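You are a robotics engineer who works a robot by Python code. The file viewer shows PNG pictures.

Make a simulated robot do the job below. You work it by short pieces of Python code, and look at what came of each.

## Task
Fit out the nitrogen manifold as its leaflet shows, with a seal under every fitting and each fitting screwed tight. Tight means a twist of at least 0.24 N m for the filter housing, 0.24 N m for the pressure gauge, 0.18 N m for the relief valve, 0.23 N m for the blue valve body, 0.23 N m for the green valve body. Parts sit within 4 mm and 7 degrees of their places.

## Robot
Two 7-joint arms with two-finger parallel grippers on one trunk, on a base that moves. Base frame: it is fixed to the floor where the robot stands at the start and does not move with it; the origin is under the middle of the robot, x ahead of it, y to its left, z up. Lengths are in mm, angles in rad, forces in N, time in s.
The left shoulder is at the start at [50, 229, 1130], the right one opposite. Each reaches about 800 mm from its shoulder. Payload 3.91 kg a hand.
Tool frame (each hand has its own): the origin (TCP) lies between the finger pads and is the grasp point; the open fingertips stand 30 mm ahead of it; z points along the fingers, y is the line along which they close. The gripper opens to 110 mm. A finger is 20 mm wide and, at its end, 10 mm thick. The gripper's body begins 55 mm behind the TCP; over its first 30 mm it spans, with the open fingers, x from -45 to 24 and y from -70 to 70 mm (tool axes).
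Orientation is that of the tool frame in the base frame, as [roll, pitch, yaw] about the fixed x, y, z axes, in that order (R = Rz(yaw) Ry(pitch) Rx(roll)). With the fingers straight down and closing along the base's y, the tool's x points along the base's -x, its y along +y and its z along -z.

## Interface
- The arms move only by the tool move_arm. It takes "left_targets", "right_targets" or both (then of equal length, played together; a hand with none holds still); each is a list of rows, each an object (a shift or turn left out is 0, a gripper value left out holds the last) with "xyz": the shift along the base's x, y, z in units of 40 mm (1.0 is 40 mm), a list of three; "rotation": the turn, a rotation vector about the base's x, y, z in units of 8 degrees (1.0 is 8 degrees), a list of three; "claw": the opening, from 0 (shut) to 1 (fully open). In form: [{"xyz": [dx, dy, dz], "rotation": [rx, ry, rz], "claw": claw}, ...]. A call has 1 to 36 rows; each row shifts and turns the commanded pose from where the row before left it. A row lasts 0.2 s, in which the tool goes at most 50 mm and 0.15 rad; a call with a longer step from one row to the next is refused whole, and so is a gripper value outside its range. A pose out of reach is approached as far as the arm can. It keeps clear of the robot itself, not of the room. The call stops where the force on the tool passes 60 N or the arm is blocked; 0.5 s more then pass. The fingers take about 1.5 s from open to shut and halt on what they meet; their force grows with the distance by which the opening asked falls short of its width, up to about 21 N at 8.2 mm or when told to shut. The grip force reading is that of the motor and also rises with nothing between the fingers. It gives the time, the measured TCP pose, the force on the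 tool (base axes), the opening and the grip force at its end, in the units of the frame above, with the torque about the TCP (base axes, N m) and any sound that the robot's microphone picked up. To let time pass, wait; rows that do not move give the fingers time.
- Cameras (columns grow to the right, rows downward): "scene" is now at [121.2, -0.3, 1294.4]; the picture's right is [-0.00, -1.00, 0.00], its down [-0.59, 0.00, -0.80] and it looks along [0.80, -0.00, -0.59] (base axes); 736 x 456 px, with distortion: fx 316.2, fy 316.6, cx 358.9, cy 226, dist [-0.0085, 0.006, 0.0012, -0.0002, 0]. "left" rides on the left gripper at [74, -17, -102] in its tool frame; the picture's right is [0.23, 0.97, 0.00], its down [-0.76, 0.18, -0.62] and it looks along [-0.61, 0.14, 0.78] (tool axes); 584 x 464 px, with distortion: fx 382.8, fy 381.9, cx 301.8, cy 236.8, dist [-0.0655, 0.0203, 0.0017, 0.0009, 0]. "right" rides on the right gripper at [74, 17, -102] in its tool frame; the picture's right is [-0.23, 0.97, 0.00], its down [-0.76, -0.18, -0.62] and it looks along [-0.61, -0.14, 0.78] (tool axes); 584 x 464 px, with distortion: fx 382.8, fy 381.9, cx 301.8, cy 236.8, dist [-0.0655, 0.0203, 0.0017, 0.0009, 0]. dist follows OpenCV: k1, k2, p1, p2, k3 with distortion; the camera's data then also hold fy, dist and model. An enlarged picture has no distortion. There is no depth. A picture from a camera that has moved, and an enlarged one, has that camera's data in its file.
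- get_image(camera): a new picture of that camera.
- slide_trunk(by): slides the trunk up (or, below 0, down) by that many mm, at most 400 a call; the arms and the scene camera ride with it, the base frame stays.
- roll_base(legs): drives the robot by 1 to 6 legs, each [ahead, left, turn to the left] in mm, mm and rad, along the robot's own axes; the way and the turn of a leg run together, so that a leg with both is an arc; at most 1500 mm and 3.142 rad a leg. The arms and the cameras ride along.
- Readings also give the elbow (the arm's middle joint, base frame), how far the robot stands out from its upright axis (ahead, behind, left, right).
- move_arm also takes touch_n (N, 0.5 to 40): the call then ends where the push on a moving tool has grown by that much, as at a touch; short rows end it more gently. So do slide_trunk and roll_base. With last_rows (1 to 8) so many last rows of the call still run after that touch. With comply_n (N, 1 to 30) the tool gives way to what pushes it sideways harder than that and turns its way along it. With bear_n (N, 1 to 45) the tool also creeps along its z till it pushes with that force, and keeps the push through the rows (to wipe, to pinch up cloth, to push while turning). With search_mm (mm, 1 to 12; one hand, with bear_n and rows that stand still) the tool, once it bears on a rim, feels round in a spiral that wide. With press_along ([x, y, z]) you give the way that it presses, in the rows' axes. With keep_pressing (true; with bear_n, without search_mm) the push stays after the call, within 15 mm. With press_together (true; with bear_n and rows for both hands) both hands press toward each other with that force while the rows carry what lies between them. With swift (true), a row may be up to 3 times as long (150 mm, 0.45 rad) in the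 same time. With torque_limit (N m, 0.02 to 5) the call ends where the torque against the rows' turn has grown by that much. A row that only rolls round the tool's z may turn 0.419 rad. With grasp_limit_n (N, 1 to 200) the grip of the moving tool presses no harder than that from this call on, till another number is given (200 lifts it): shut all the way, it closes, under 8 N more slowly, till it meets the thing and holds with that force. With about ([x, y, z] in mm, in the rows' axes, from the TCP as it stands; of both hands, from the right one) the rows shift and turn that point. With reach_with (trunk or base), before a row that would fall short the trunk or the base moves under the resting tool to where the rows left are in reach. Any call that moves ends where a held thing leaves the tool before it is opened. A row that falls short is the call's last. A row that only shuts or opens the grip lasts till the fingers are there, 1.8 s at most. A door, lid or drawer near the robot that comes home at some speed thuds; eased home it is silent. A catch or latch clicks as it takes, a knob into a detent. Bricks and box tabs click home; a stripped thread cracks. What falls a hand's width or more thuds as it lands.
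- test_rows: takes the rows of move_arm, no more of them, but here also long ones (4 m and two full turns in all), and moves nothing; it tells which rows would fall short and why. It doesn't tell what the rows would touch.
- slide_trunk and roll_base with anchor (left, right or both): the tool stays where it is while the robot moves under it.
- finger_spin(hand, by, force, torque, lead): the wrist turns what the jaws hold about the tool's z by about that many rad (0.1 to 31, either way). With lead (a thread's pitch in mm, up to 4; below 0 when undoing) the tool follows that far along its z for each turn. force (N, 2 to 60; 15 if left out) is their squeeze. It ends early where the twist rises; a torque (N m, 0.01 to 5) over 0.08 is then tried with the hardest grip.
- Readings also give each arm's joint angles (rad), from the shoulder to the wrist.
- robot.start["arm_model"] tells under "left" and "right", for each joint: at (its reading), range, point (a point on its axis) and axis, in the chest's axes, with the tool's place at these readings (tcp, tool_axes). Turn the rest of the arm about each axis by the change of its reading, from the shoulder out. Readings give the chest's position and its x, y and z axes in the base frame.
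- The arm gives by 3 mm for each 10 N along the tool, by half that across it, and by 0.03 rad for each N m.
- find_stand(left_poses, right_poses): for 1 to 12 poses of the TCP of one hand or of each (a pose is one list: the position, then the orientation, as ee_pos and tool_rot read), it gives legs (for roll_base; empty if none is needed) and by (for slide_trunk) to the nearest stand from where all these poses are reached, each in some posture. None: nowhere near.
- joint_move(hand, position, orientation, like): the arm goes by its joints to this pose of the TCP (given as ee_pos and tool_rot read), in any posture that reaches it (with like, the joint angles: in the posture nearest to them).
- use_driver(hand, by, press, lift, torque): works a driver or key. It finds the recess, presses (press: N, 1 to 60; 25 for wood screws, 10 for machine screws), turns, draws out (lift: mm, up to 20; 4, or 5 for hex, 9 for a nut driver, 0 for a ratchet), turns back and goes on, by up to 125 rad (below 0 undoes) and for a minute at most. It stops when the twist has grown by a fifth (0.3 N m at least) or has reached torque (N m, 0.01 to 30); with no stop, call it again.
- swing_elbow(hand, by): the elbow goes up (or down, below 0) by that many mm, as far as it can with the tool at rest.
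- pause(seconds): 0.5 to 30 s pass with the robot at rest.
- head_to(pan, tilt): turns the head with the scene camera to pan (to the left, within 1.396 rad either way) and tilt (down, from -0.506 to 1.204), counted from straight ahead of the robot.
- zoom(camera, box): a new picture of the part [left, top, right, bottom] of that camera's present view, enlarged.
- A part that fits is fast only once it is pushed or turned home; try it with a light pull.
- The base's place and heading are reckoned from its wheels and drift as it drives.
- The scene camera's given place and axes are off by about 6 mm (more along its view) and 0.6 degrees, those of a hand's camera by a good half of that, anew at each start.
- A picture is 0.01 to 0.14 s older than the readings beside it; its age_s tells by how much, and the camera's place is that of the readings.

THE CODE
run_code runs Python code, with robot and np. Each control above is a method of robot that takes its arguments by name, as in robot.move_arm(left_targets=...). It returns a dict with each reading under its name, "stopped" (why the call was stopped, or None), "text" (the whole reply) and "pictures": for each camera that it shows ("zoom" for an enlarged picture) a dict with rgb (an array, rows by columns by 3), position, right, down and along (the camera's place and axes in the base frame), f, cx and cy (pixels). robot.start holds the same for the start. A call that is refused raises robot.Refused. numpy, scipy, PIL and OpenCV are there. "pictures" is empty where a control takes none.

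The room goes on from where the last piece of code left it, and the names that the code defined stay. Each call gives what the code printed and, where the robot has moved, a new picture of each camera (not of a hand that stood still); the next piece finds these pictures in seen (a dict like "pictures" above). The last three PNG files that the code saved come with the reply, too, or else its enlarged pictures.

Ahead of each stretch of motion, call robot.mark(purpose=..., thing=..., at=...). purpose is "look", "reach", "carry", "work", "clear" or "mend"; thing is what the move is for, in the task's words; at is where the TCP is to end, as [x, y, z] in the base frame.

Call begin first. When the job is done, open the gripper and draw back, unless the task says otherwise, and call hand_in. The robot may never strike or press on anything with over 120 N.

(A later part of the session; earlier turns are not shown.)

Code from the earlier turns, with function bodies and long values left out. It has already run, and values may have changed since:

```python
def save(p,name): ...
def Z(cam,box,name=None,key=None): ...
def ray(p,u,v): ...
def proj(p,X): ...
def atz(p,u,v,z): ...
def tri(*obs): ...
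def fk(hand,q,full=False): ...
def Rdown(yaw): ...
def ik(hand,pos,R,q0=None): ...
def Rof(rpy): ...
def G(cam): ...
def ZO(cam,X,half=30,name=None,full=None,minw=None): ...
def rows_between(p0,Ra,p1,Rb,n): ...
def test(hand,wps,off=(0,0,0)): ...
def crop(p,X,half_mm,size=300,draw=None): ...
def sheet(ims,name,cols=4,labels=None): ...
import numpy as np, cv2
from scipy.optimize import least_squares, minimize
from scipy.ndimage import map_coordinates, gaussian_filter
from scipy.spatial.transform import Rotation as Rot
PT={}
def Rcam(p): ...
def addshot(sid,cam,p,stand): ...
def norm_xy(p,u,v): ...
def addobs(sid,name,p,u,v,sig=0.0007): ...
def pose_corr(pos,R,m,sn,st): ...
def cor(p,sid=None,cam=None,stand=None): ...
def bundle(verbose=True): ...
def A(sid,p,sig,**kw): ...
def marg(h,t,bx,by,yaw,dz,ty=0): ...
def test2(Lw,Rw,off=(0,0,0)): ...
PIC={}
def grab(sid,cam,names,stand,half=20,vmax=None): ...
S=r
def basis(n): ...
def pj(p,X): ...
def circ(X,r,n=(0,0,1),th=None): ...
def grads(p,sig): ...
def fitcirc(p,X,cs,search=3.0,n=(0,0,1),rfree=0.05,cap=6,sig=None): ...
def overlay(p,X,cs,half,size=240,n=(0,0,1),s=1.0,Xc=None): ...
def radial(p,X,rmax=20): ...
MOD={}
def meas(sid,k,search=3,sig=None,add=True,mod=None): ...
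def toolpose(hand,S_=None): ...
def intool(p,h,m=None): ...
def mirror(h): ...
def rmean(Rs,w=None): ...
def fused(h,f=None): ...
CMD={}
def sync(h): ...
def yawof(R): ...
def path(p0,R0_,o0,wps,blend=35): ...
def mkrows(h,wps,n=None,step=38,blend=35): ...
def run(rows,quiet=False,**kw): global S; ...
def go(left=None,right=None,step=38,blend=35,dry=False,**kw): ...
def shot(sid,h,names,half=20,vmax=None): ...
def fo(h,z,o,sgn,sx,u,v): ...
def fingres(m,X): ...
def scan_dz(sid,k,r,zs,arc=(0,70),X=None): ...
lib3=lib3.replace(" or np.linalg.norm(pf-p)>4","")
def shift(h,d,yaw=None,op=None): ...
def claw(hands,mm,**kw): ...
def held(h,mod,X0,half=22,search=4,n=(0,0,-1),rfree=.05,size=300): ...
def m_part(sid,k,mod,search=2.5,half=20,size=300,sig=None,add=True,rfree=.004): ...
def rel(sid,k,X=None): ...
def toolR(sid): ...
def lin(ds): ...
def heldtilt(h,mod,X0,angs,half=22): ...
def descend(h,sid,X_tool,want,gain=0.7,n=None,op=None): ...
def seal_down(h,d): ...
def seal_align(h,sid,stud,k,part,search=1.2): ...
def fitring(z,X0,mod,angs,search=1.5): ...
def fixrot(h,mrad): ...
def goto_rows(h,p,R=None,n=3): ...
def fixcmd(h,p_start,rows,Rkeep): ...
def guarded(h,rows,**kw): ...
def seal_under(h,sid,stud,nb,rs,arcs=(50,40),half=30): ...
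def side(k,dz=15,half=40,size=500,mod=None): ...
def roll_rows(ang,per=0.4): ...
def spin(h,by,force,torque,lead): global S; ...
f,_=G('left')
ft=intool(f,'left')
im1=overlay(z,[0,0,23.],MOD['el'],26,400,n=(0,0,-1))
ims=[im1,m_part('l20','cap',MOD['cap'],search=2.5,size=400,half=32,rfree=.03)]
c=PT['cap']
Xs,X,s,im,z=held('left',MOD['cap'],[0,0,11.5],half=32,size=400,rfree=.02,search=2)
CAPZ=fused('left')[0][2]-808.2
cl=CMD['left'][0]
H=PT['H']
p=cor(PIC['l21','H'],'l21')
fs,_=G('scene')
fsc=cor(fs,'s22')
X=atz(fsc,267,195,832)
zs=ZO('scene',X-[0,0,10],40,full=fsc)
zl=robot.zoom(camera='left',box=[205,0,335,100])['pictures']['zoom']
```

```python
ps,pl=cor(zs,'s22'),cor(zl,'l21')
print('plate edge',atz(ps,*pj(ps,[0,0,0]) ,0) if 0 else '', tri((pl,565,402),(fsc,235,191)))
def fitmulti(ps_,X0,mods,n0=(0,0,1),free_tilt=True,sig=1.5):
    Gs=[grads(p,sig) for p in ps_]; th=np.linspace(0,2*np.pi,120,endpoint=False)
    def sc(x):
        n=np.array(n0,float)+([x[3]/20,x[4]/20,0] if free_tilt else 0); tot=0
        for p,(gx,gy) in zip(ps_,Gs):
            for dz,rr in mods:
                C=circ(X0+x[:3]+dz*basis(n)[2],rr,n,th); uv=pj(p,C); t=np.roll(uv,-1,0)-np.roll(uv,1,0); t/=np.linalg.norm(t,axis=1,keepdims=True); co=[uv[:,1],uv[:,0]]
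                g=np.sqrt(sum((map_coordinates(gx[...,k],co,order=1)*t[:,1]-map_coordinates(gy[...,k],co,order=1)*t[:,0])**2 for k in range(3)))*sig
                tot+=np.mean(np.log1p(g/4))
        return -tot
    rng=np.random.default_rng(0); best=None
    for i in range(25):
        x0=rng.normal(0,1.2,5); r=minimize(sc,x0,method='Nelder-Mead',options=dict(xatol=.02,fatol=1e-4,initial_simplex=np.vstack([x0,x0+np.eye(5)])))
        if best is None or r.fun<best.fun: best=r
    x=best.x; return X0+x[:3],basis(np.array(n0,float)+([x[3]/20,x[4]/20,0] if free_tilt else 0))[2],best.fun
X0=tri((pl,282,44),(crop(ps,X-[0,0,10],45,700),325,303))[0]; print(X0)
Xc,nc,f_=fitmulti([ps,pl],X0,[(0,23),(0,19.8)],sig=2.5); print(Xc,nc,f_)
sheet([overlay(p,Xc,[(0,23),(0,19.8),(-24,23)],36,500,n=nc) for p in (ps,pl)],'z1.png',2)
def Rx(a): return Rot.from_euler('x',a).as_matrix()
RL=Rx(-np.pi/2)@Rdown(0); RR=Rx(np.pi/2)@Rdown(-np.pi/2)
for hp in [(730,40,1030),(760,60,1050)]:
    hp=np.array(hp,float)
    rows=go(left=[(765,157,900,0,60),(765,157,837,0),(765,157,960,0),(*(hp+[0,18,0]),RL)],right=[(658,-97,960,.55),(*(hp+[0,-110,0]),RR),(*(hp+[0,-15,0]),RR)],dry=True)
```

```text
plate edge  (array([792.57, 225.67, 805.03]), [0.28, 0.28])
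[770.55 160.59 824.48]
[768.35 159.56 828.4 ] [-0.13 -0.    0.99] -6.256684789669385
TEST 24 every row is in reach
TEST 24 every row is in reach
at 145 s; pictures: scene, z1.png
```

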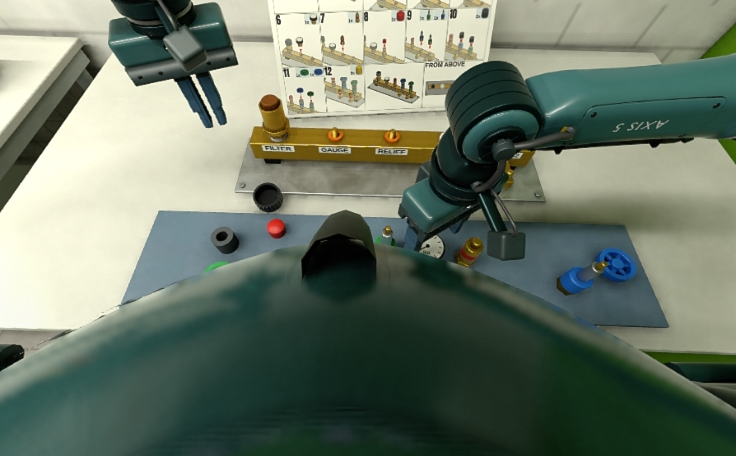

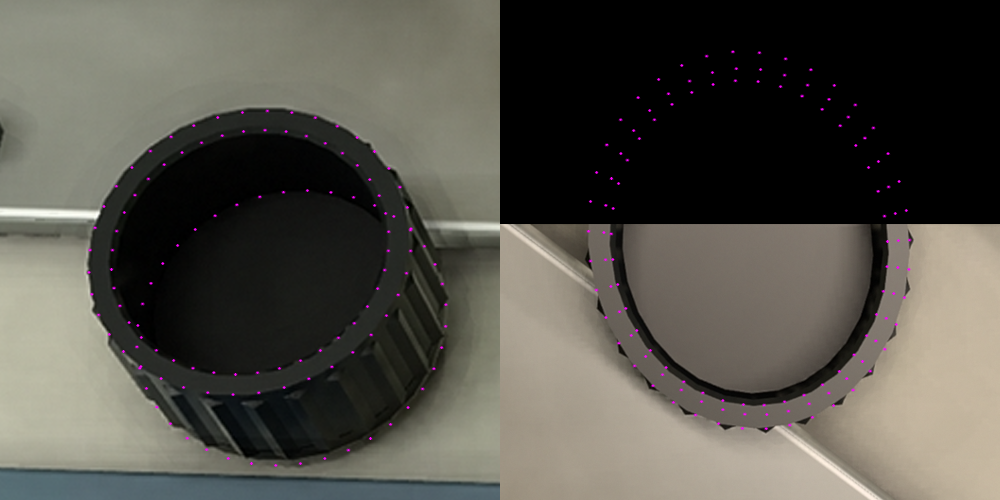

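```python
def Rz_to(zdir,yaw=0):
    """tool with z along zdir, nearest to fingers-down at that yaw"""
    zdir=np.array(zdir,float)/np.linalg.norm(zdir); ax=np.cross([0,0,-1],zdir); a=np.arcsin(np.linalg.norm(ax))
    return Rot.from_rotvec(ax/(np.linalg.norm(ax)+1e-12)*a).as_matrix()@Rdown(yaw)
fixrot('left',(4,-1,-1))
robot.mark(purpose='mend',thing='black filter cap',at=list(Xc+42*nc))
Rc=Rz_to(-nc,0)
r=go(left=[(*(Xc+80*nc),Rc,62),(*(Xc+42*nc),Rc,62)],blend=20,step=32)
PT['capd']=Xc.copy(); MOD['capd']=[(0,23)]; shot('l23','left',['capd'],half=32)
pl2=cor(PIC['l23','capd'],'l23'); Xc2,nc2,f_=fitmulti([ps,pl2],Xc,[(0,23),(0,19.8)],n0=nc,sig=2.0); print(Xc2,nc2,f_,rel('l23','capd',Xc2))
sheet([overlay(p,Xc2,[(0,23),(0,19.8),(-24,23)],32,500,n=nc2) for p in (ps,pl2)],'z1.png',2)
```

```text
left cmd [762.94 159.41 870.05] is [762.91 158.67 871.91] rot err [-2.54  6.85  1.38] yaw 0.002 open 62.1 grip 0.0 F [0.5, -0.3, 0.0] T [0.0, 0.0, 0.01]
t 146.8 stopped: None | ["left joints allow a turn about the tool's z of: [1.222, -5.061]"]
[767.41 159.38 829.55] [-0.15  0.    0.99] -7.500165678276219 [ 0.7   0.66 42.59]
at 147 s; pictures: scene, left, z1.png
```

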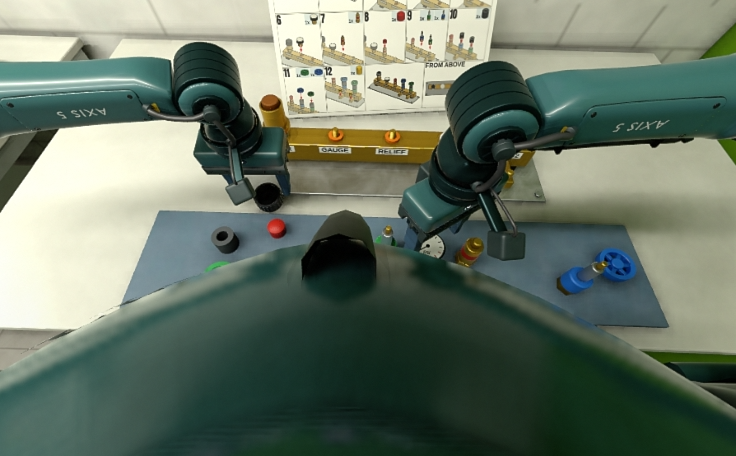

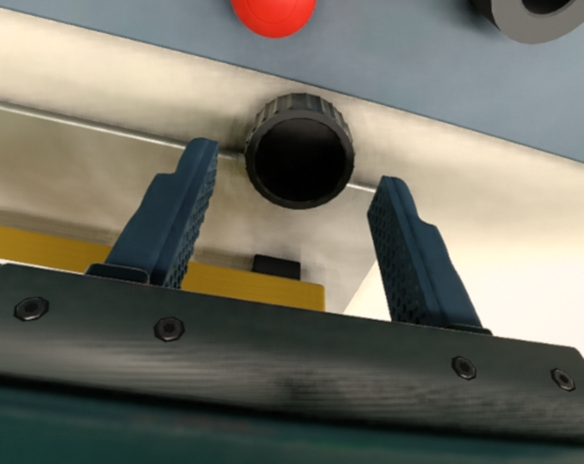

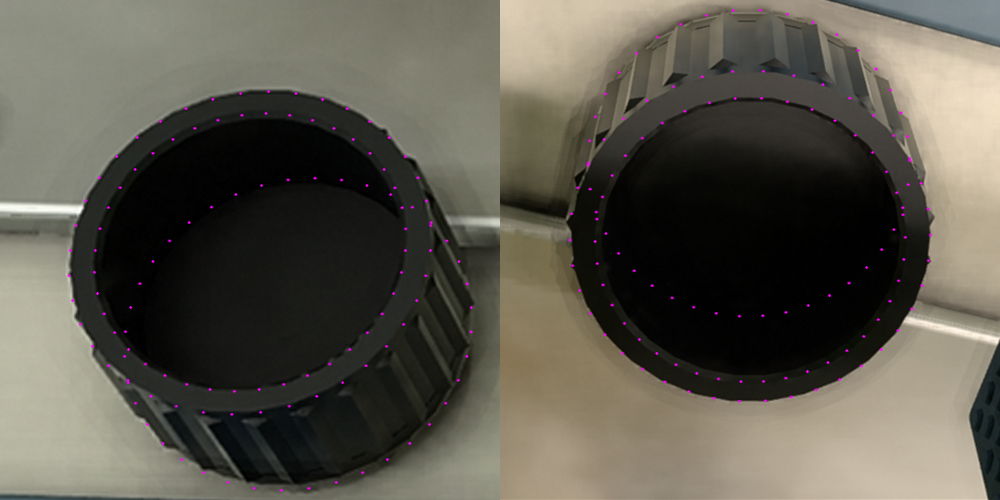

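```python
robot.mark(purpose='mend',thing='black filter cap',at=list(Xc2+7*nc2))
Rc=Rz_to(-nc2*[.97,0,1],0); tgt=Xc2+6.5*nc2+[0,.3,0]
p0,Ra=CMD['left']; rows=rows_between(p0,Ra,tgt,Rc,3)
r=run({'left':rows+[{'claw':0}]},grasp_limit_n=13)
RIM=[(0,23,(0,55)),(0,23,(180,55)),(0,19.8)]
Xs,X,s,im,z=held('left',RIM,[0,0,7],half=32,size=400,rfree=.02,search=2); print(Xs,X,s)
S=robot.pause(seconds=1.5); print(S['left_opening'],S['left_gripper_force'])
Xs,X,s,im2,z=held('left',RIM,[0,0,7],half=32,size=400,rfree=.02,search=2); print(Xs,X,s); sheet([im,im2],'z1.png',2)
```

```text
left cmd [766.44 159.69 835.97] is [765.48 160.11 837.56] rot err [4.41 7.53 1.31] yaw 0.001 open 45.1 grip 11.5 F [0.0, 0.4, -0.2] T [0.0, 0.04, -0.01]
t 148.9 stopped: None | ["left joints allow a turn about the tool's z of: [1.222, -5.236]"]
[-0.83 -0.16  8.23] [-0.02 -0.33  7.05] 0.9892429647831914
45.1 11.0
[-0.79 -0.16  8.19] [-0.01 -0.33  7.05] 0.9896629058927305
at 150 s; pictures: scene, left, z1.png
```

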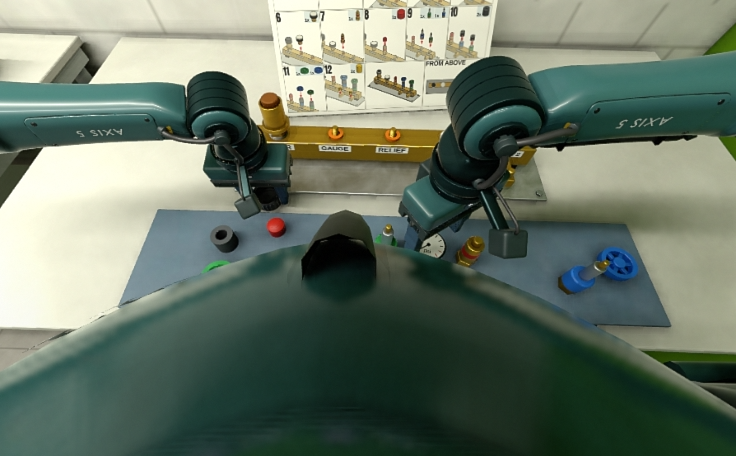

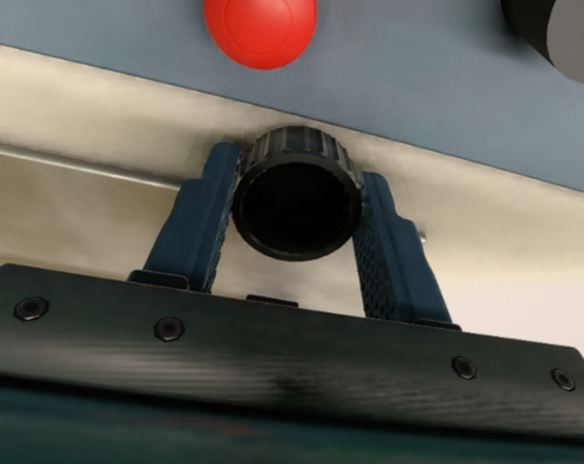

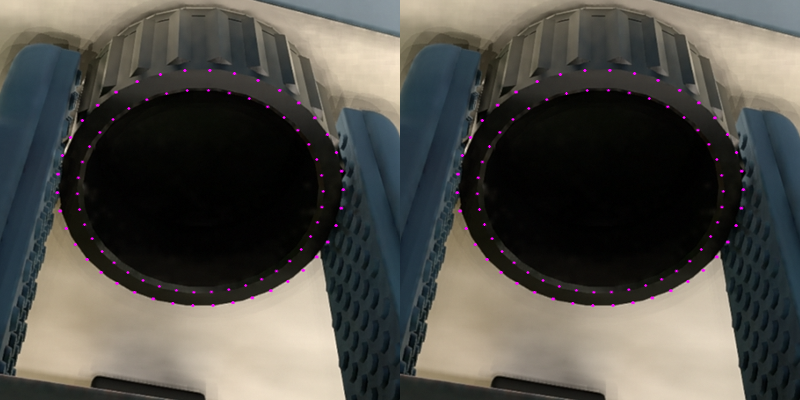

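```python
robot.mark(purpose='mend',thing='black filter cap',at=[735,81,1010])
cl,Rl=CMD['left']; cr,Rr_=CMD['right']
r=go(left=[(cl[0]-8,cl[1],900,Rl),(745,130,975,Rx(-.55)@Rdown(0)),(735,81,1010,RL)],right=[(cr[0],cr[1],950,.55),(700,-70,1000,Rx(.7)@Rdown(-.5)),(735,-15,1010,RR)],step=32,blend=25)
Xs,X,s,im,z=held('left',RIM,[0,0,8],half=32,size=400,rfree=.02,search=2); print(Xs,X,s)
Xs,X,s,im2,z=held('right',MOD['cap'],[0,0,62],half=34,size=400,rfree=.02,search=4); print(Xs,X,s); sheet([im,im2],'z1.png',2)
```

```text
Traceback (most recent call last):
  File "code71", line 3, in <module>
    r=go(left=[(cl[0]-8,cl[1],900,Rl),(745,130,975,Rx(-.55)@Rdown(0)),(735,81,1010,RL)],right=[(cr[0],cr[1],950,.55),(700,-70,1000,Rx(.7)@Rdown(-.5)),(735,-15,1010,RR)],step=32,blend=25)
Refused: row 27 steps farther than a row can; nothing moved
at 150 s; pictures: scene
```

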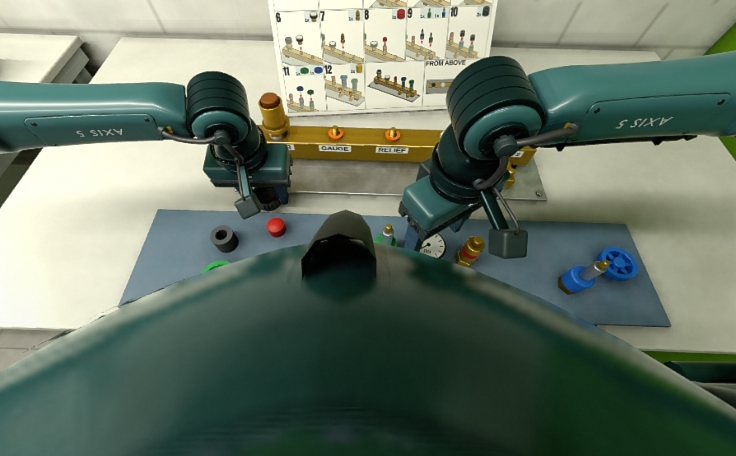

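```python
old="V.append(np.r_[Ps[i],V[-1][3:6]+Rot.from_matrix(Rs[i]@Rs[i-1].T).as_rotvec()*300,Os[i]])"
new="""acc=V[-1][3:6]/300+Rot.from_matrix(Rs[i]@Rs[i-1].T).as_rotvec(); rv=Rot.from_matrix(Rs[i]@Rs[0].T).as_rotvec(); ax=rv/(np.linalg.norm(rv)+1e-12)
        rv=min([rv+2*np.pi*k*ax for k in (-1,0,1)],key=lambda v:np.linalg.norm(v-acc))
        V.append(np.r_[Ps[i],rv*300,Os[i]])"""
assert old in lib3; lib3=lib3.replace(old,new); exec(lib3[lib3.index('def path('):lib3.index('def mkrows(')])
robot.mark(purpose='mend',thing='black filter cap',at=[735,81,1010])
r=go(left=[(cl[0]-8,cl[1],900,Rl),(745,130,975,Rx(-.55)@Rdown(0)),(735,81,1010,RL)],right=[(cr[0],cr[1],950,.55),(700,-70,1000,Rx(.7)@Rdown(-.5)),(735,-15,1010,RR)],step=36,blend=25)
Xs,X,s,im,z=held('left',RIM,[0,0,8],half=32,size=400,rfree=.02,search=2); print(Xs,X,s)
Xs,X,s,im2,z=held('right',MOD['cap'],[0,0,62],half=34,size=400,rfree=.02,search=4); print(Xs,X,s); sheet([im,im2],'z1.png',2)
```

```text
left cmd [ 735.   81. 1010.] is [ 734.84   81.55 1009.64] rot err [-3.37 -0.53 -3.21] yaw -2.987 open 45.1 grip 12.0 F [-0.3, -0.3, 0.4] T [0.0, -0.04, 0.02]
right cmd [ 735.  -15. 1010.] is [ 734.5   -16.08 1009.28] rot err [-6.14 -7.43 -5.35] yaw -1.576 open 63.6 grip 0.1 F [-0.2, 0.2, -0.4] T [0.02, 0.0, -0.01]
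t 155.9 stopped: None | ["left joints allow a turn about the tool's z of: [0.349, -6.283]", "right joints allow a turn about the tool's z of: [5.76, -1.92]"]
[-0.85 -0.17  8.37] [-0.41 -0.26  7.73] 0.9941408657381479
[ 4.18  1.34 57.77] [ 1.74  0.72 63.49] 1.0374870588587009
at 156 s; pictures: scene, right, left, z1.png
```

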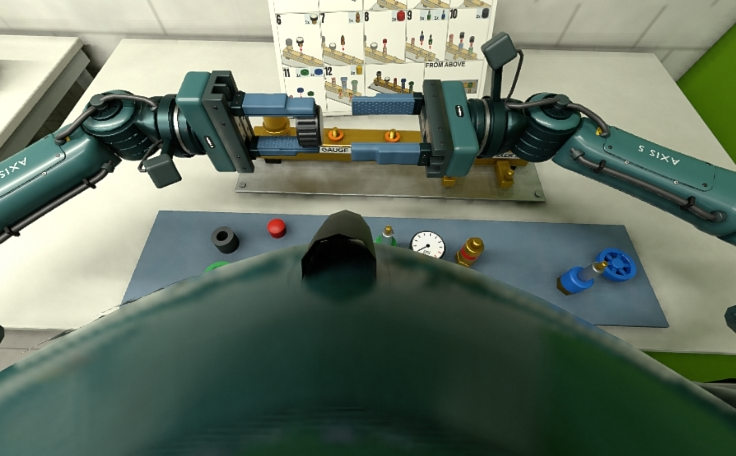

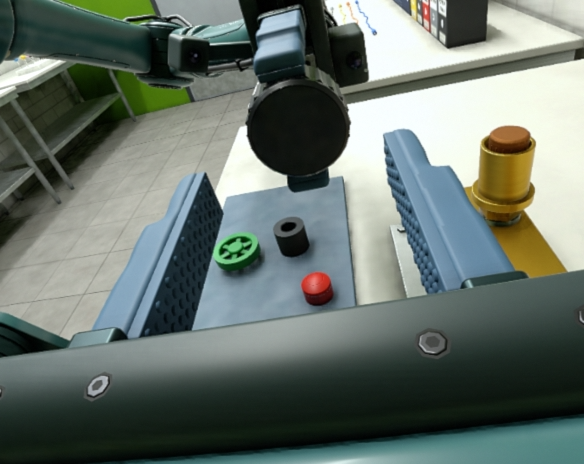

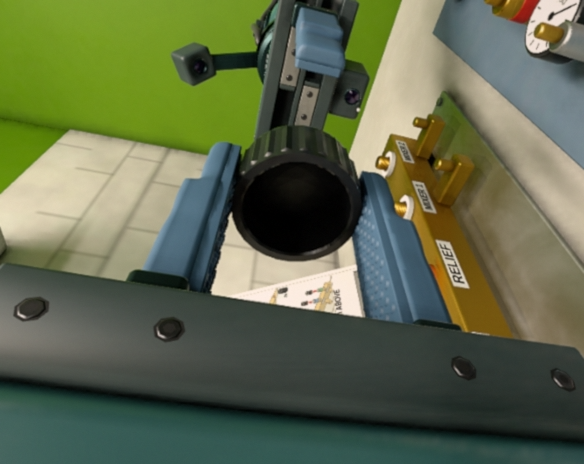

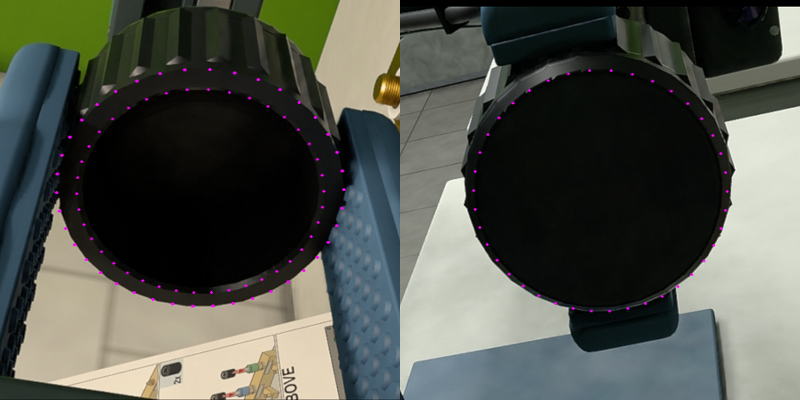

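```python
robot.mark(purpose='mend',thing='black filter cap',at=[735.5,44,1011])
rows=lin([(.6,12,1.0),(0,20,0),(0,18,0),(0,9.5,0)])
r=run({'right':rows})
Xs,X,s,im,z=held('right',MOD['cap'],[0,0,3.2],half=32,size=400,rfree=.01,search=2); print(Xs,X,s,S['left_wrist_force'])
sheet([im],'z1.png',1)
```

```text
right cmd [ 735.6   44.5 1011. ] is [ 736.06   44.76 1011.11] rot err [-6.1  -9.63 -4.03] yaw -1.575 open 63.6 grip 0.0 F [-0.3, -0.4, -0.4] T [0.0, 0.0, 0.01]
t 157.2 stopped: None | ["right joints allow a turn about the tool's z of: [5.934, -2.094]"]
[ 0.84 -0.13  0.61] [-0.61 -0.51  2.63] 1.0211351453765825 [0.5, 0.2, 0.3]
at 157 s; pictures: scene, right, z1.png
```

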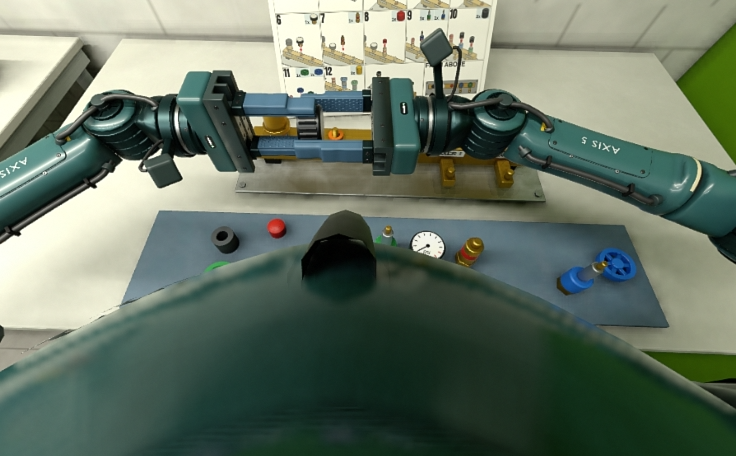

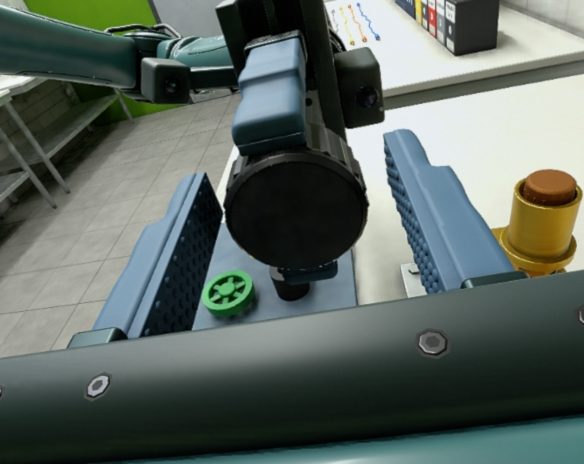

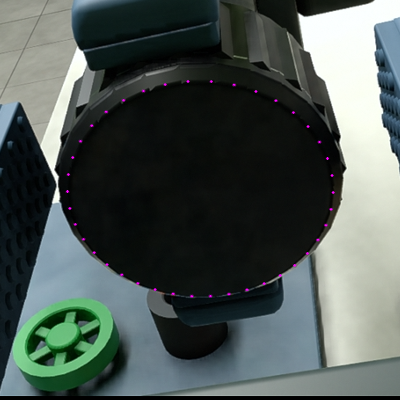

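```python
robot.mark(purpose='mend',thing='black filter cap',at=[735.6,44.5,1011])
r=claw(['right'],0,grasp_limit_n=13)
assert 43<S['right_opening']<48
r=claw(['left'],60)
r=run({'left':lin([(0,10,0),(0,20,0),(0,20,0),(0,10,0)])})
Xs,X,s,im,z=held('right',MOD['cap'],[0,0,2.7],half=32,size=400,rfree=.01,search=1.5); print(Xs,X,s)
Xs,X,s,im2,z=held('left',[(0,23),(0,19.8)],[-.5,0,68],half=32,size=400,rfree=.02,search=2); print(Xs,X,s)
sheet([im,im2],'z1.png',2)
```

```text
right cmd [ 735.6   44.5 1011. ] is [ 735.4    44.23 1010.97] rot err [ 2.68 -8.01 -3.11] yaw -1.574 open 45.3 grip 11.8 F [-1.0, -1.1, 0.6] T [-0.01, -0.03, 0.02]
t 158.3 stopped: None | ["right joints allow a turn about the tool's z of: [5.934, -2.094]"]
left cmd [ 735.   81. 1010.] is [ 735.03   81.41 1010.57] rot err [-2.04 -0.37 -3.4 ] yaw -2.966 open 60.3 grip 0.1 F [-0.8, 0.6, -0.3] T [0.04, -0.03, 0.01]
t 158.9 stopped: None | ["left joints allow a turn about the tool's z of: [0.349, -6.283]"]
left cmd [ 735.  141. 1010.] is [ 733.87  140.55 1008.63] rot err [-0.5  -0.18 -2.55] yaw -2.8 open 60.3 grip 0.1 F [0.3, -0.3, 0.4] T [-0.01, 0.0, -0.02]
t 160.2 stopped: None | ["left joints allow a turn about the tool's z of: [0.349, -6.283]"]
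[0.88 0.46 0.49] [-0.46  0.12  2.36] 1.0195610218410254
[-1.65 -2.04 66.87] [-1.85 -2.01 67.31] 1.0026290139757343
at 160 s; pictures: scene, right, left, z1.png
```

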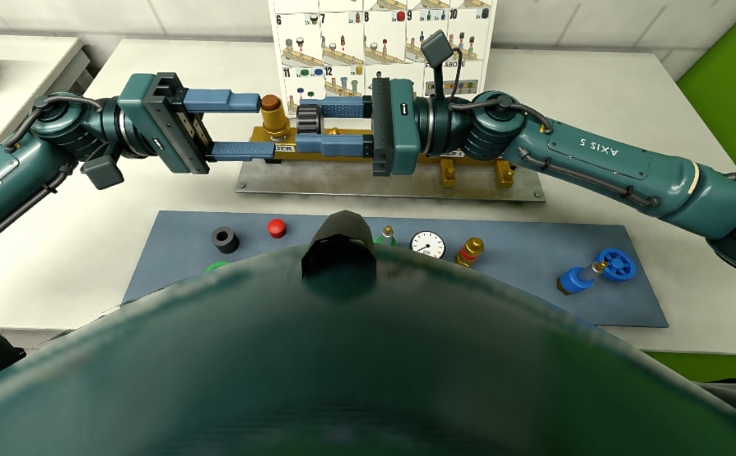

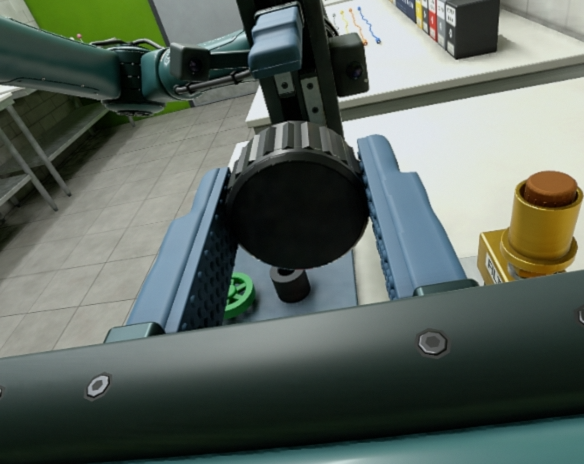

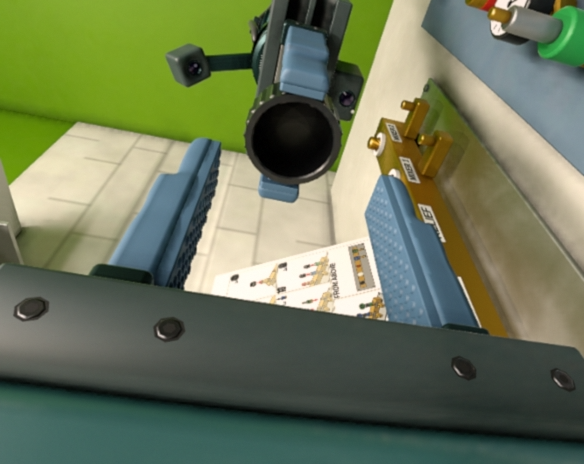

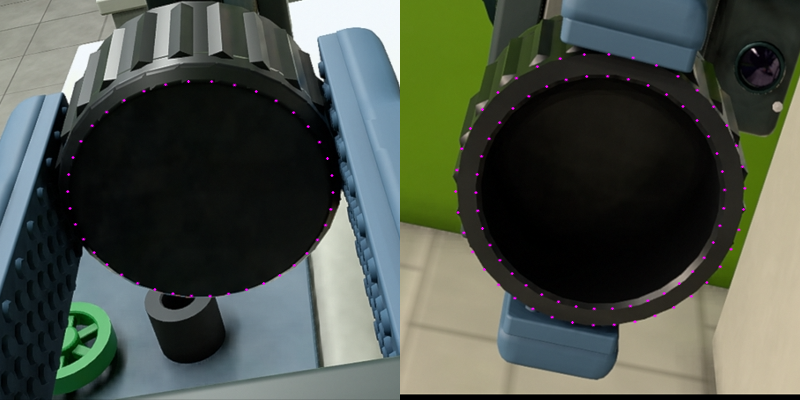

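```python
robot.mark(purpose='carry',thing='black filter cap to the filter housing',at=[873,143.8,971])
fixrot('right',(0,-2,-2))
H=PT['H']
r=go(left=[(715,240,1005,Rx(-.9)@Rdown(0),50),(690,300,965,0,42)],right=[(775,55,1012,Rx(.9)@Rdown(-1.25)),(H[0]-12,H[1]-12,1003,Rx(.1)@Rdown(-.8)),(H[0]-.3,H[1]-.5,995,-.75),(H[0]-.3,H[1]-.5,972,-.75)],step=34,blend=25)
print(shot('r24','right',['H','s1','s2'],half=36))
Xs,X,s,im,z=held('right',MOD['cap'],[-.4,0,2.4],half=32,size=400,rfree=.01,search=1.5); print(Xs,X,s)
p=cor(PIC['r24','s1'],'r24'); sheet([im,overlay(p,PT['H'],[(-36.5,19),(-36.5,23.5)],40,400,Xc=PT['H']-[0,0,30]),side('H',10,40,400)],'z1.png',3)
```

```text
left cmd [690. 300. 965.] is [690.26 300.71 964.71] rot err [-1.61  7.44  1.05] yaw 0.001 open 41.6 grip 0.0 F [0.0, 0.4, -1.3] T [0.04, -0.01, 0.03]
right cmd [872.85 143.38 972.  ] is [871.34 141.1  971.1 ] rot err [0.66 1.54 0.65] yaw -0.749 open 45.3 grip 11.0 F [-0.1, -0.2, 0.0] T [0.0, 0.02, 0.02]
t 164.5 stopped: None | ["left joints allow a turn about the tool's z of: [0.698, -5.061]", "right joints allow a turn about the tool's z of: [4.363, -1.571]"]
['H', 's1', 's2']
[-0.63  0.12  2.04] [-0.72  0.1   2.17] 1.00127388313602
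at 164 s; pictures: scene, right, left, z1.png
```

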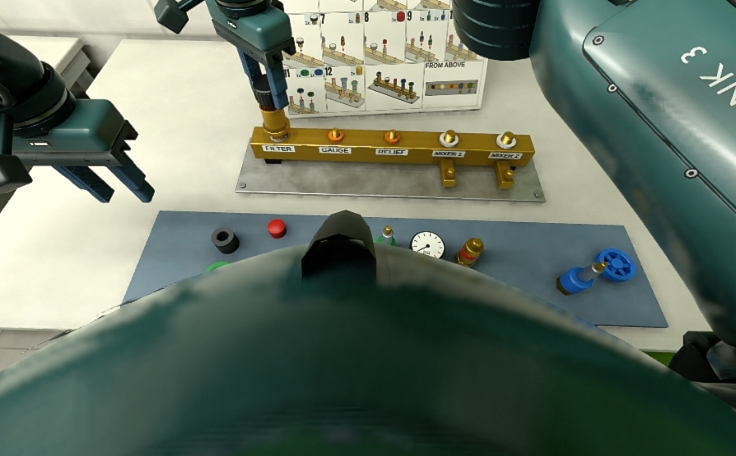

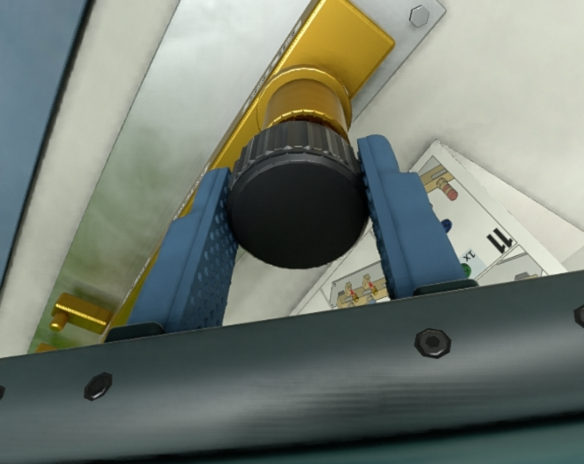

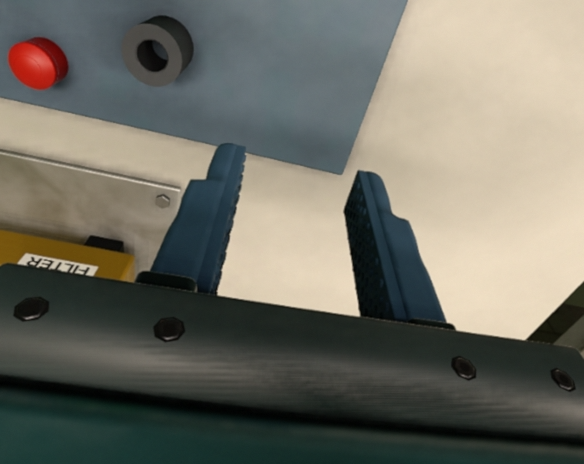

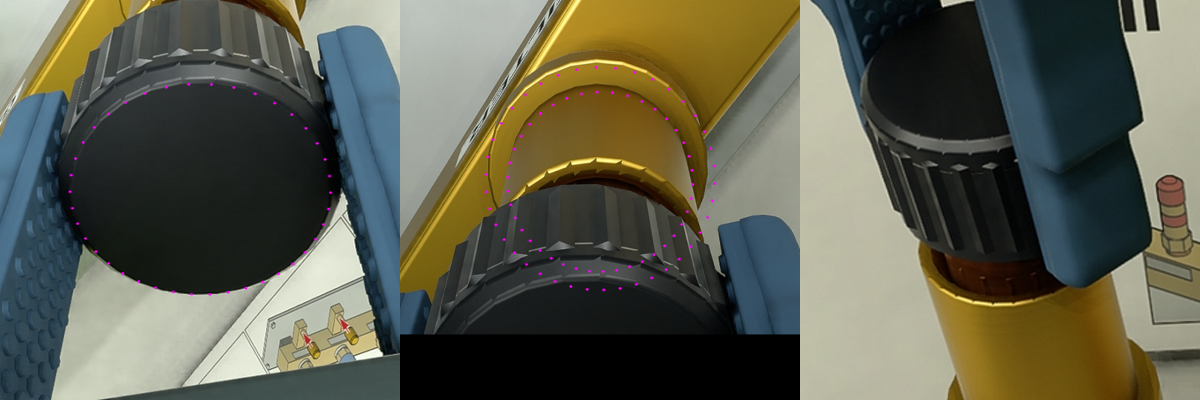

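```python
robot.mark(purpose='carry',thing='black filter cap onto the filter housing',at=[873,143.8,962])
r=run({'right':lin([(.2,.3,-3),(0,0,-4),(0,0,-2.5)])})
for sid,k in (('l19','H'),('l21','s1'),('s17','H')): print(sid,scan_dz(sid,k,18.8,np.arange(-41,-32,.05),arc=(0,50),X=PT['H']),scan_dz(sid,k,23.3,np.arange(-46,-32,.05),arc=(0,50),X=PT['H']))
PT['fl']=PT['H']-[0,0,30]; shot('r25','right',['fl'],half=34); p=cor(PIC['r25','fl'],'r25')
ims=[]
for dz in (-35,-36):
    m=[(dz,18.8,(0,75)),(dz-1,23.5,(0,85))]; X,s,sc=fitcirc(p,PT['H'],m,2,rfree=.005); X=atz(p,*pj(p,X),PT['H'][2]); print(dz,X,s,sc,rel('r25','fl',X)); ims.append(overlay(p,X,m,34,450,Xc=PT['fl']))
sheet(ims+[side('H',5,35,450)],'z1.png',3)
```

```text
right cmd [873.05 143.68 962.5 ] is [872.26 142.12 960.87] rot err [ 1.73  1.18 -0.94] yaw -0.751 open 45.3 grip 10.8 F [-0.1, -1.0, 0.1] T [-0.01, -0.01, -0.01]
t 165.4 stopped: None | ["right joints allow a turn about the tool's z of: [4.363, -1.571]"]
l19 [(-38.3, 0.45), (-36.2, 0.34)] [(-35.25, 0.27), (-33.35, 0.24), (-32.55, 0.26)]
l21 [(-39.7, 0.48), (-39.0, 0.47), (-37.75, 0.65)] [(-45.7, 1.21), (-39.5, 1.35), (-38.25, 1.7)]
s17 [(-39.6, 0.59), (-38.3, 0.64), (-36.15, 0.72)] [(-39.05, 1.26)]
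-35 [872.18 144.53 929.  ] 0.9958105469460808 1.0861515623668543 [ 1.63  1.69 31.87]
-36 [872.22 144.14 929.  ] 0.99846532724141 1.0708670738542532 [ 1.34  1.44 31.87]
at 165 s; pictures: scene, right, z1.png
```

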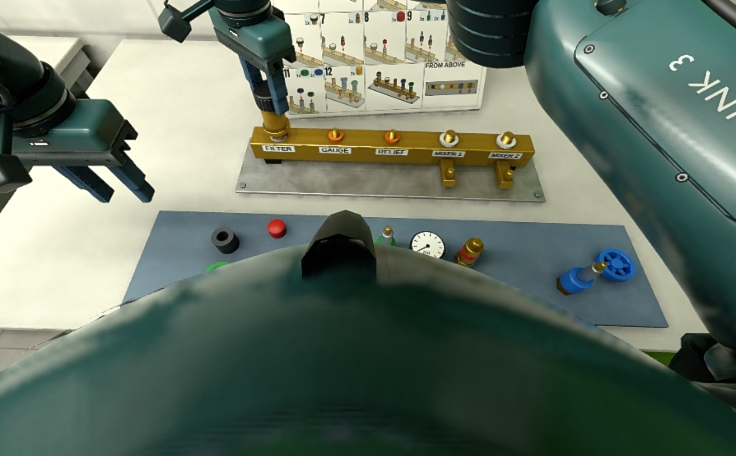

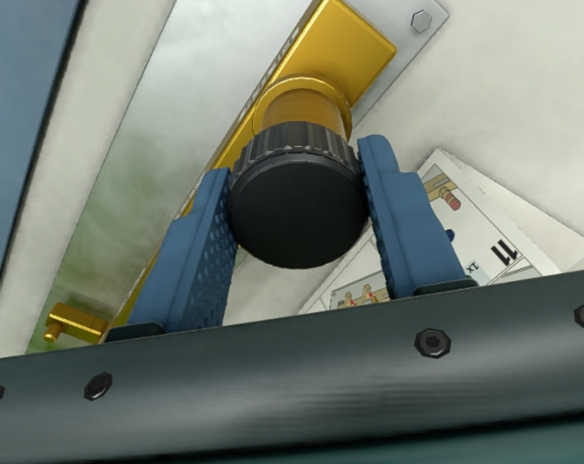

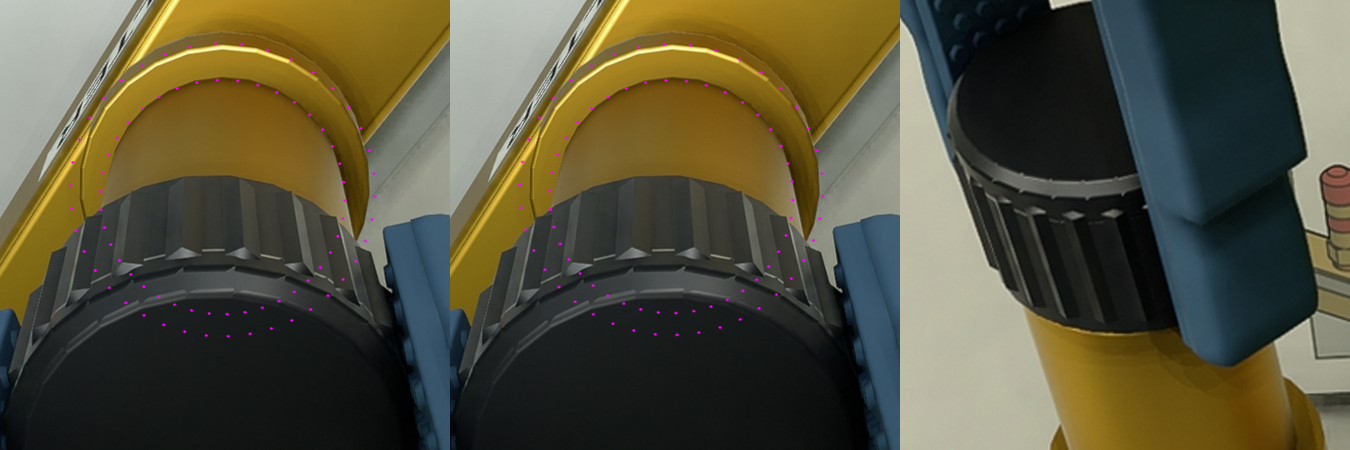

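```python
m=[(-38,18.5,(0,75)),(-38.7,23,(0,85))]; X,s,sc=fitcirc(p,PT['H'],m,2,rfree=.01); X=atz(p,*pj(p,X),PT['H'][2]); t=rel('r25','fl',X); print(X,s,sc,t); im=overlay(p,X,m,34,450,Xc=PT['fl'])
d=toolR('r25')@(t-[-.6,.1,0]); print(d)
robot.mark(purpose='carry',thing='black filter cap onto the filter housing',at=[872.8,144.2,945])
dd=np.clip(d[:2]*.8,-2,2)
r=guarded('right',lin([(dd[0],dd[1],-.3),(0,0,-1.5)]+[(0,0,-3)]*7),touch_n=6)
sheet([im,side('H',0,40,450)],'z1.png',2)
```

```text
[872.27 144.85 929.  ] 0.9853508835502003 1.5186979682898307 [ 1.79  1.99 31.87]
[ -0.5    3.07 -31.87]
right cmd [872.66 145.68 939.7 ] is [872.18 144.47 945.87] rot err [ 6.07 -2.75 -1.93] yaw -0.752 open 45.5 grip 10.9 F [0.6, -1.0, 1.1] T [-0.02, 0.02, -0.02]
t 167.8 stopped: stopped in row 9 (right hand): the force on the tool changed by as much as was asked; the commanded pose now lies on the row's line, as far along as the tool got | ["right joints allow a turn about the tool's z of: [4.363, -1.571]", 'heard: snap', "stopped in row 9 (right hand): the force on the tool changed by as much as was asked; the commanded pose now lies on the row's line, as far along as the tool got"]
at 168 s; pictures: scene, right, z1.png
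```

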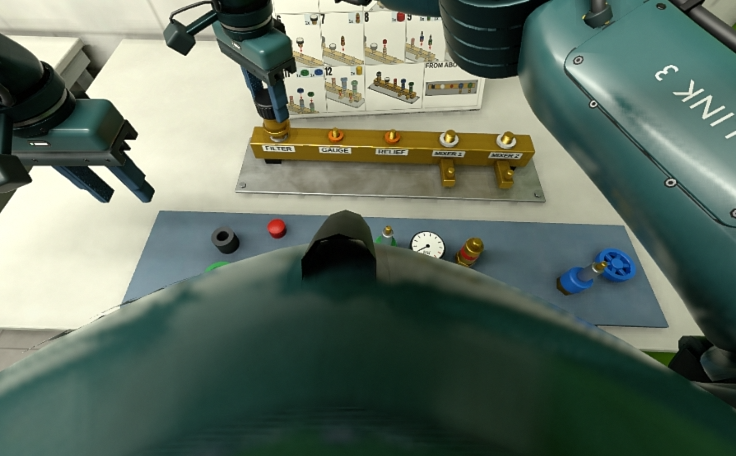

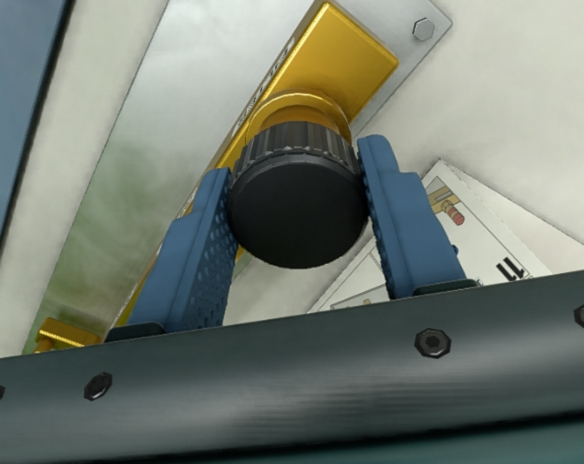

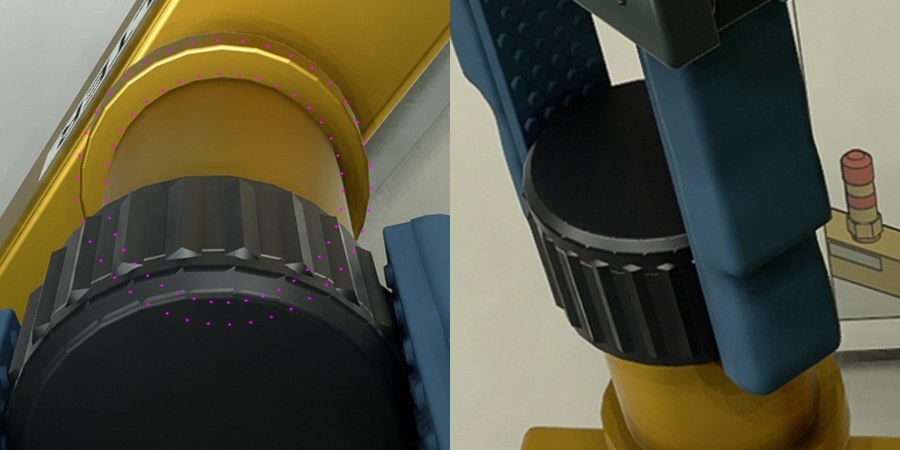

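```python
robot.mark(purpose='work',thing='black filter cap',at=[872.5,144.5,945])
def press(h,F,n=4):
    R=CMD[h][1]; r=run({h:[{'xyz':[0,0,0]}]*n},bear_n=F); CMD[h]=(CMD[h][0],R); return r
r=press('right',12)
Xs,X,s,im,z=held('right',MOD['cap'],[-.6,0,2.2],half=32,size=400,rfree=.01,search=1.5); print(Xs,X,s)
sheet([im,side('H',0,40,400)],'z1.png',2)
```

```text
right cmd [872.66 145.68 945.87] is [872.86 144.84 946.15] rot err [ 2.27 -8.12  3.13] yaw -0.747 open 45.5 grip 13.1 F [-0.4, 0.4, 11.1] T [0.01, 0.03, 0.0]
t 168.9 stopped: None | ["right joints allow a turn about the tool's z of: [4.363, -1.571]"]
[-1.25  0.04  2.56] [-0.86  0.14  2.02] 0.9944735730047749
at 169 s; pictures: scene, z1.png
```

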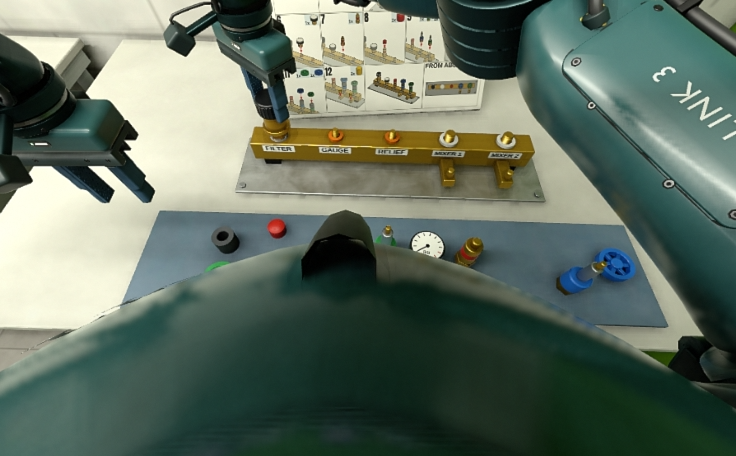

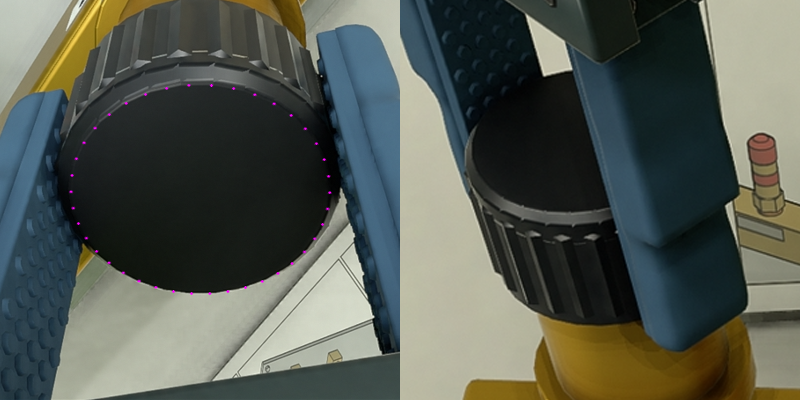

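```python
robot.mark(purpose='clear',thing='black filter cap',at=[872.7,145,946])
r=claw(['right'],60,quiet=True)
robot.mark(purpose='reach',thing='pressure gauge',at=[658,-97,900])
cr=CMD['right'][0]; g=PT['gauge']
r=go(right=[(cr[0],cr[1],998,-.75,60),(770,20,985,0,62),(g[0],g[1],960,.55,64),(g[0],g[1],900,.55,64)],blend=25)
print(shot('r26','right',['gauge','rel']))
ims=[m_part('r26','gauge',MOD['gauge'],search=3,size=400,half=32)]; bundle(False)
print(rel('r26','gauge'),PT['gauge'],S['right_joint angles'])
ims.append(side('H',-15,50,400)); p=cor(PIC['s0b','gauge'],'s0b'); ims.append(overlay(p,PT['gauge'],[(-2,25),(-21,25),(-48.2,13)],40,400,Xc=PT['gauge']-[0,0,22]))
sheet(ims,'z1.png',3)
```

```text
right cmd [658.14 -97.07 900.  ] is [657.58 -99.2  896.54] rot err [5.05 0.53 5.87] yaw 0.556 open 63.1 grip 0.0 F [0.3, 0.4, 0.6] T [0.01, 0.02, 0.0]
t 173.7 stopped: None | ["right joints allow a turn about the tool's z of: [5.061, -0.873]"]
['gauge', 'rel']
[-1.92  1.26 39.95] [658.17 -97.05 856.4 ] [1.887, 0.585, -2.077, 2.316, -1.595, 1.15, -2.033]
at 174 s; pictures: scene, right, z1.png
```

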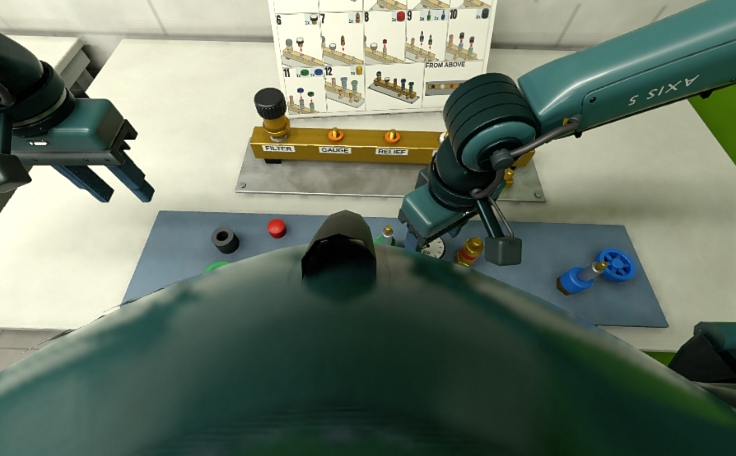

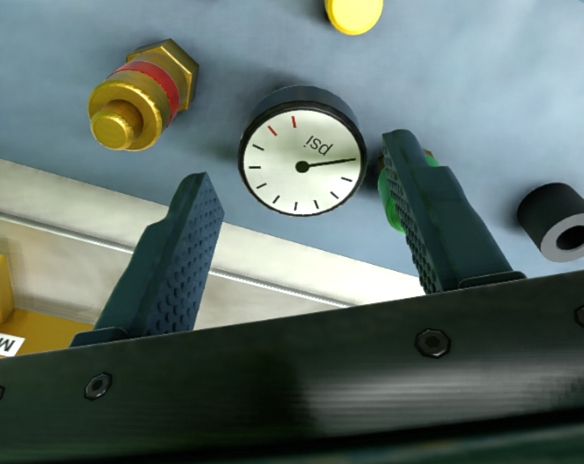

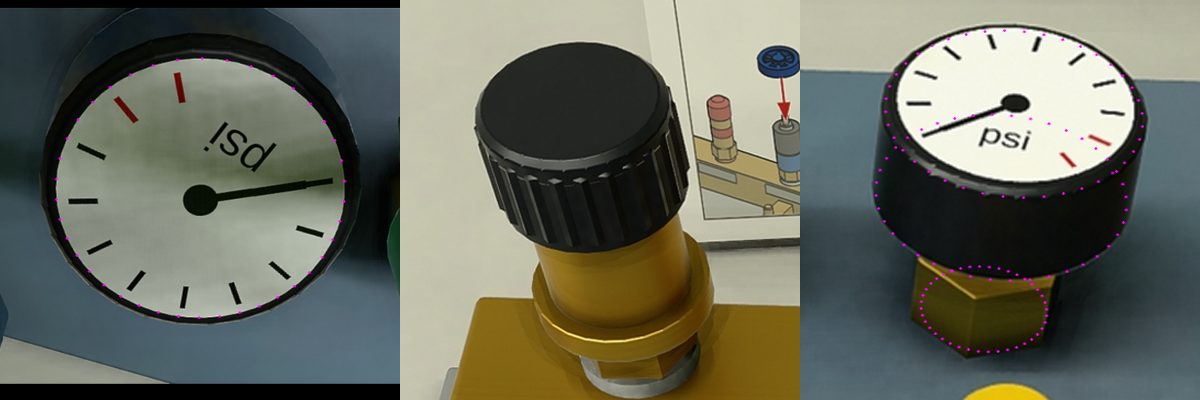

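```python
CMD['right']=(CMD['right'][0]+[0,0,-3.6],CMD['right'][1]); fixrot('right',(3,0,4))
robot.mark(purpose='reach',thing='pressure gauge',at=[658.2,-97,862])
g=PT['gauge']
r=run({'right':goto_rows('right',[g[0]+.3,g[1]+1.3,862],Rdown(.55),4)+[{'claw':0}]},grasp_limit_n=15)
Xs,X,s,im,z=held('right',MOD['gauge'],[0,0,5.6],half=32,size=400,rfree=.02,search=2.5); print(Xs,X,s); sheet([im],'z1.png',1)
```

```text
right cmd [658.47 -95.75 862.  ] is [657.28 -97.03 859.92] rot err [-3.02 -0.21 -3.04] yaw 0.547 open 51.7 grip 12.3 F [-0.7, -0.1, 0.6] T [0.03, 0.0, -0.01]
t 176.1 stopped: None | ["right joints allow a turn about the tool's z of: [5.061, -1.047]"]
[1.41 0.21 1.68] [-0.84 -0.38  4.87] 1.0330854147489492
at 176 s; pictures: scene, right, z1.png
```

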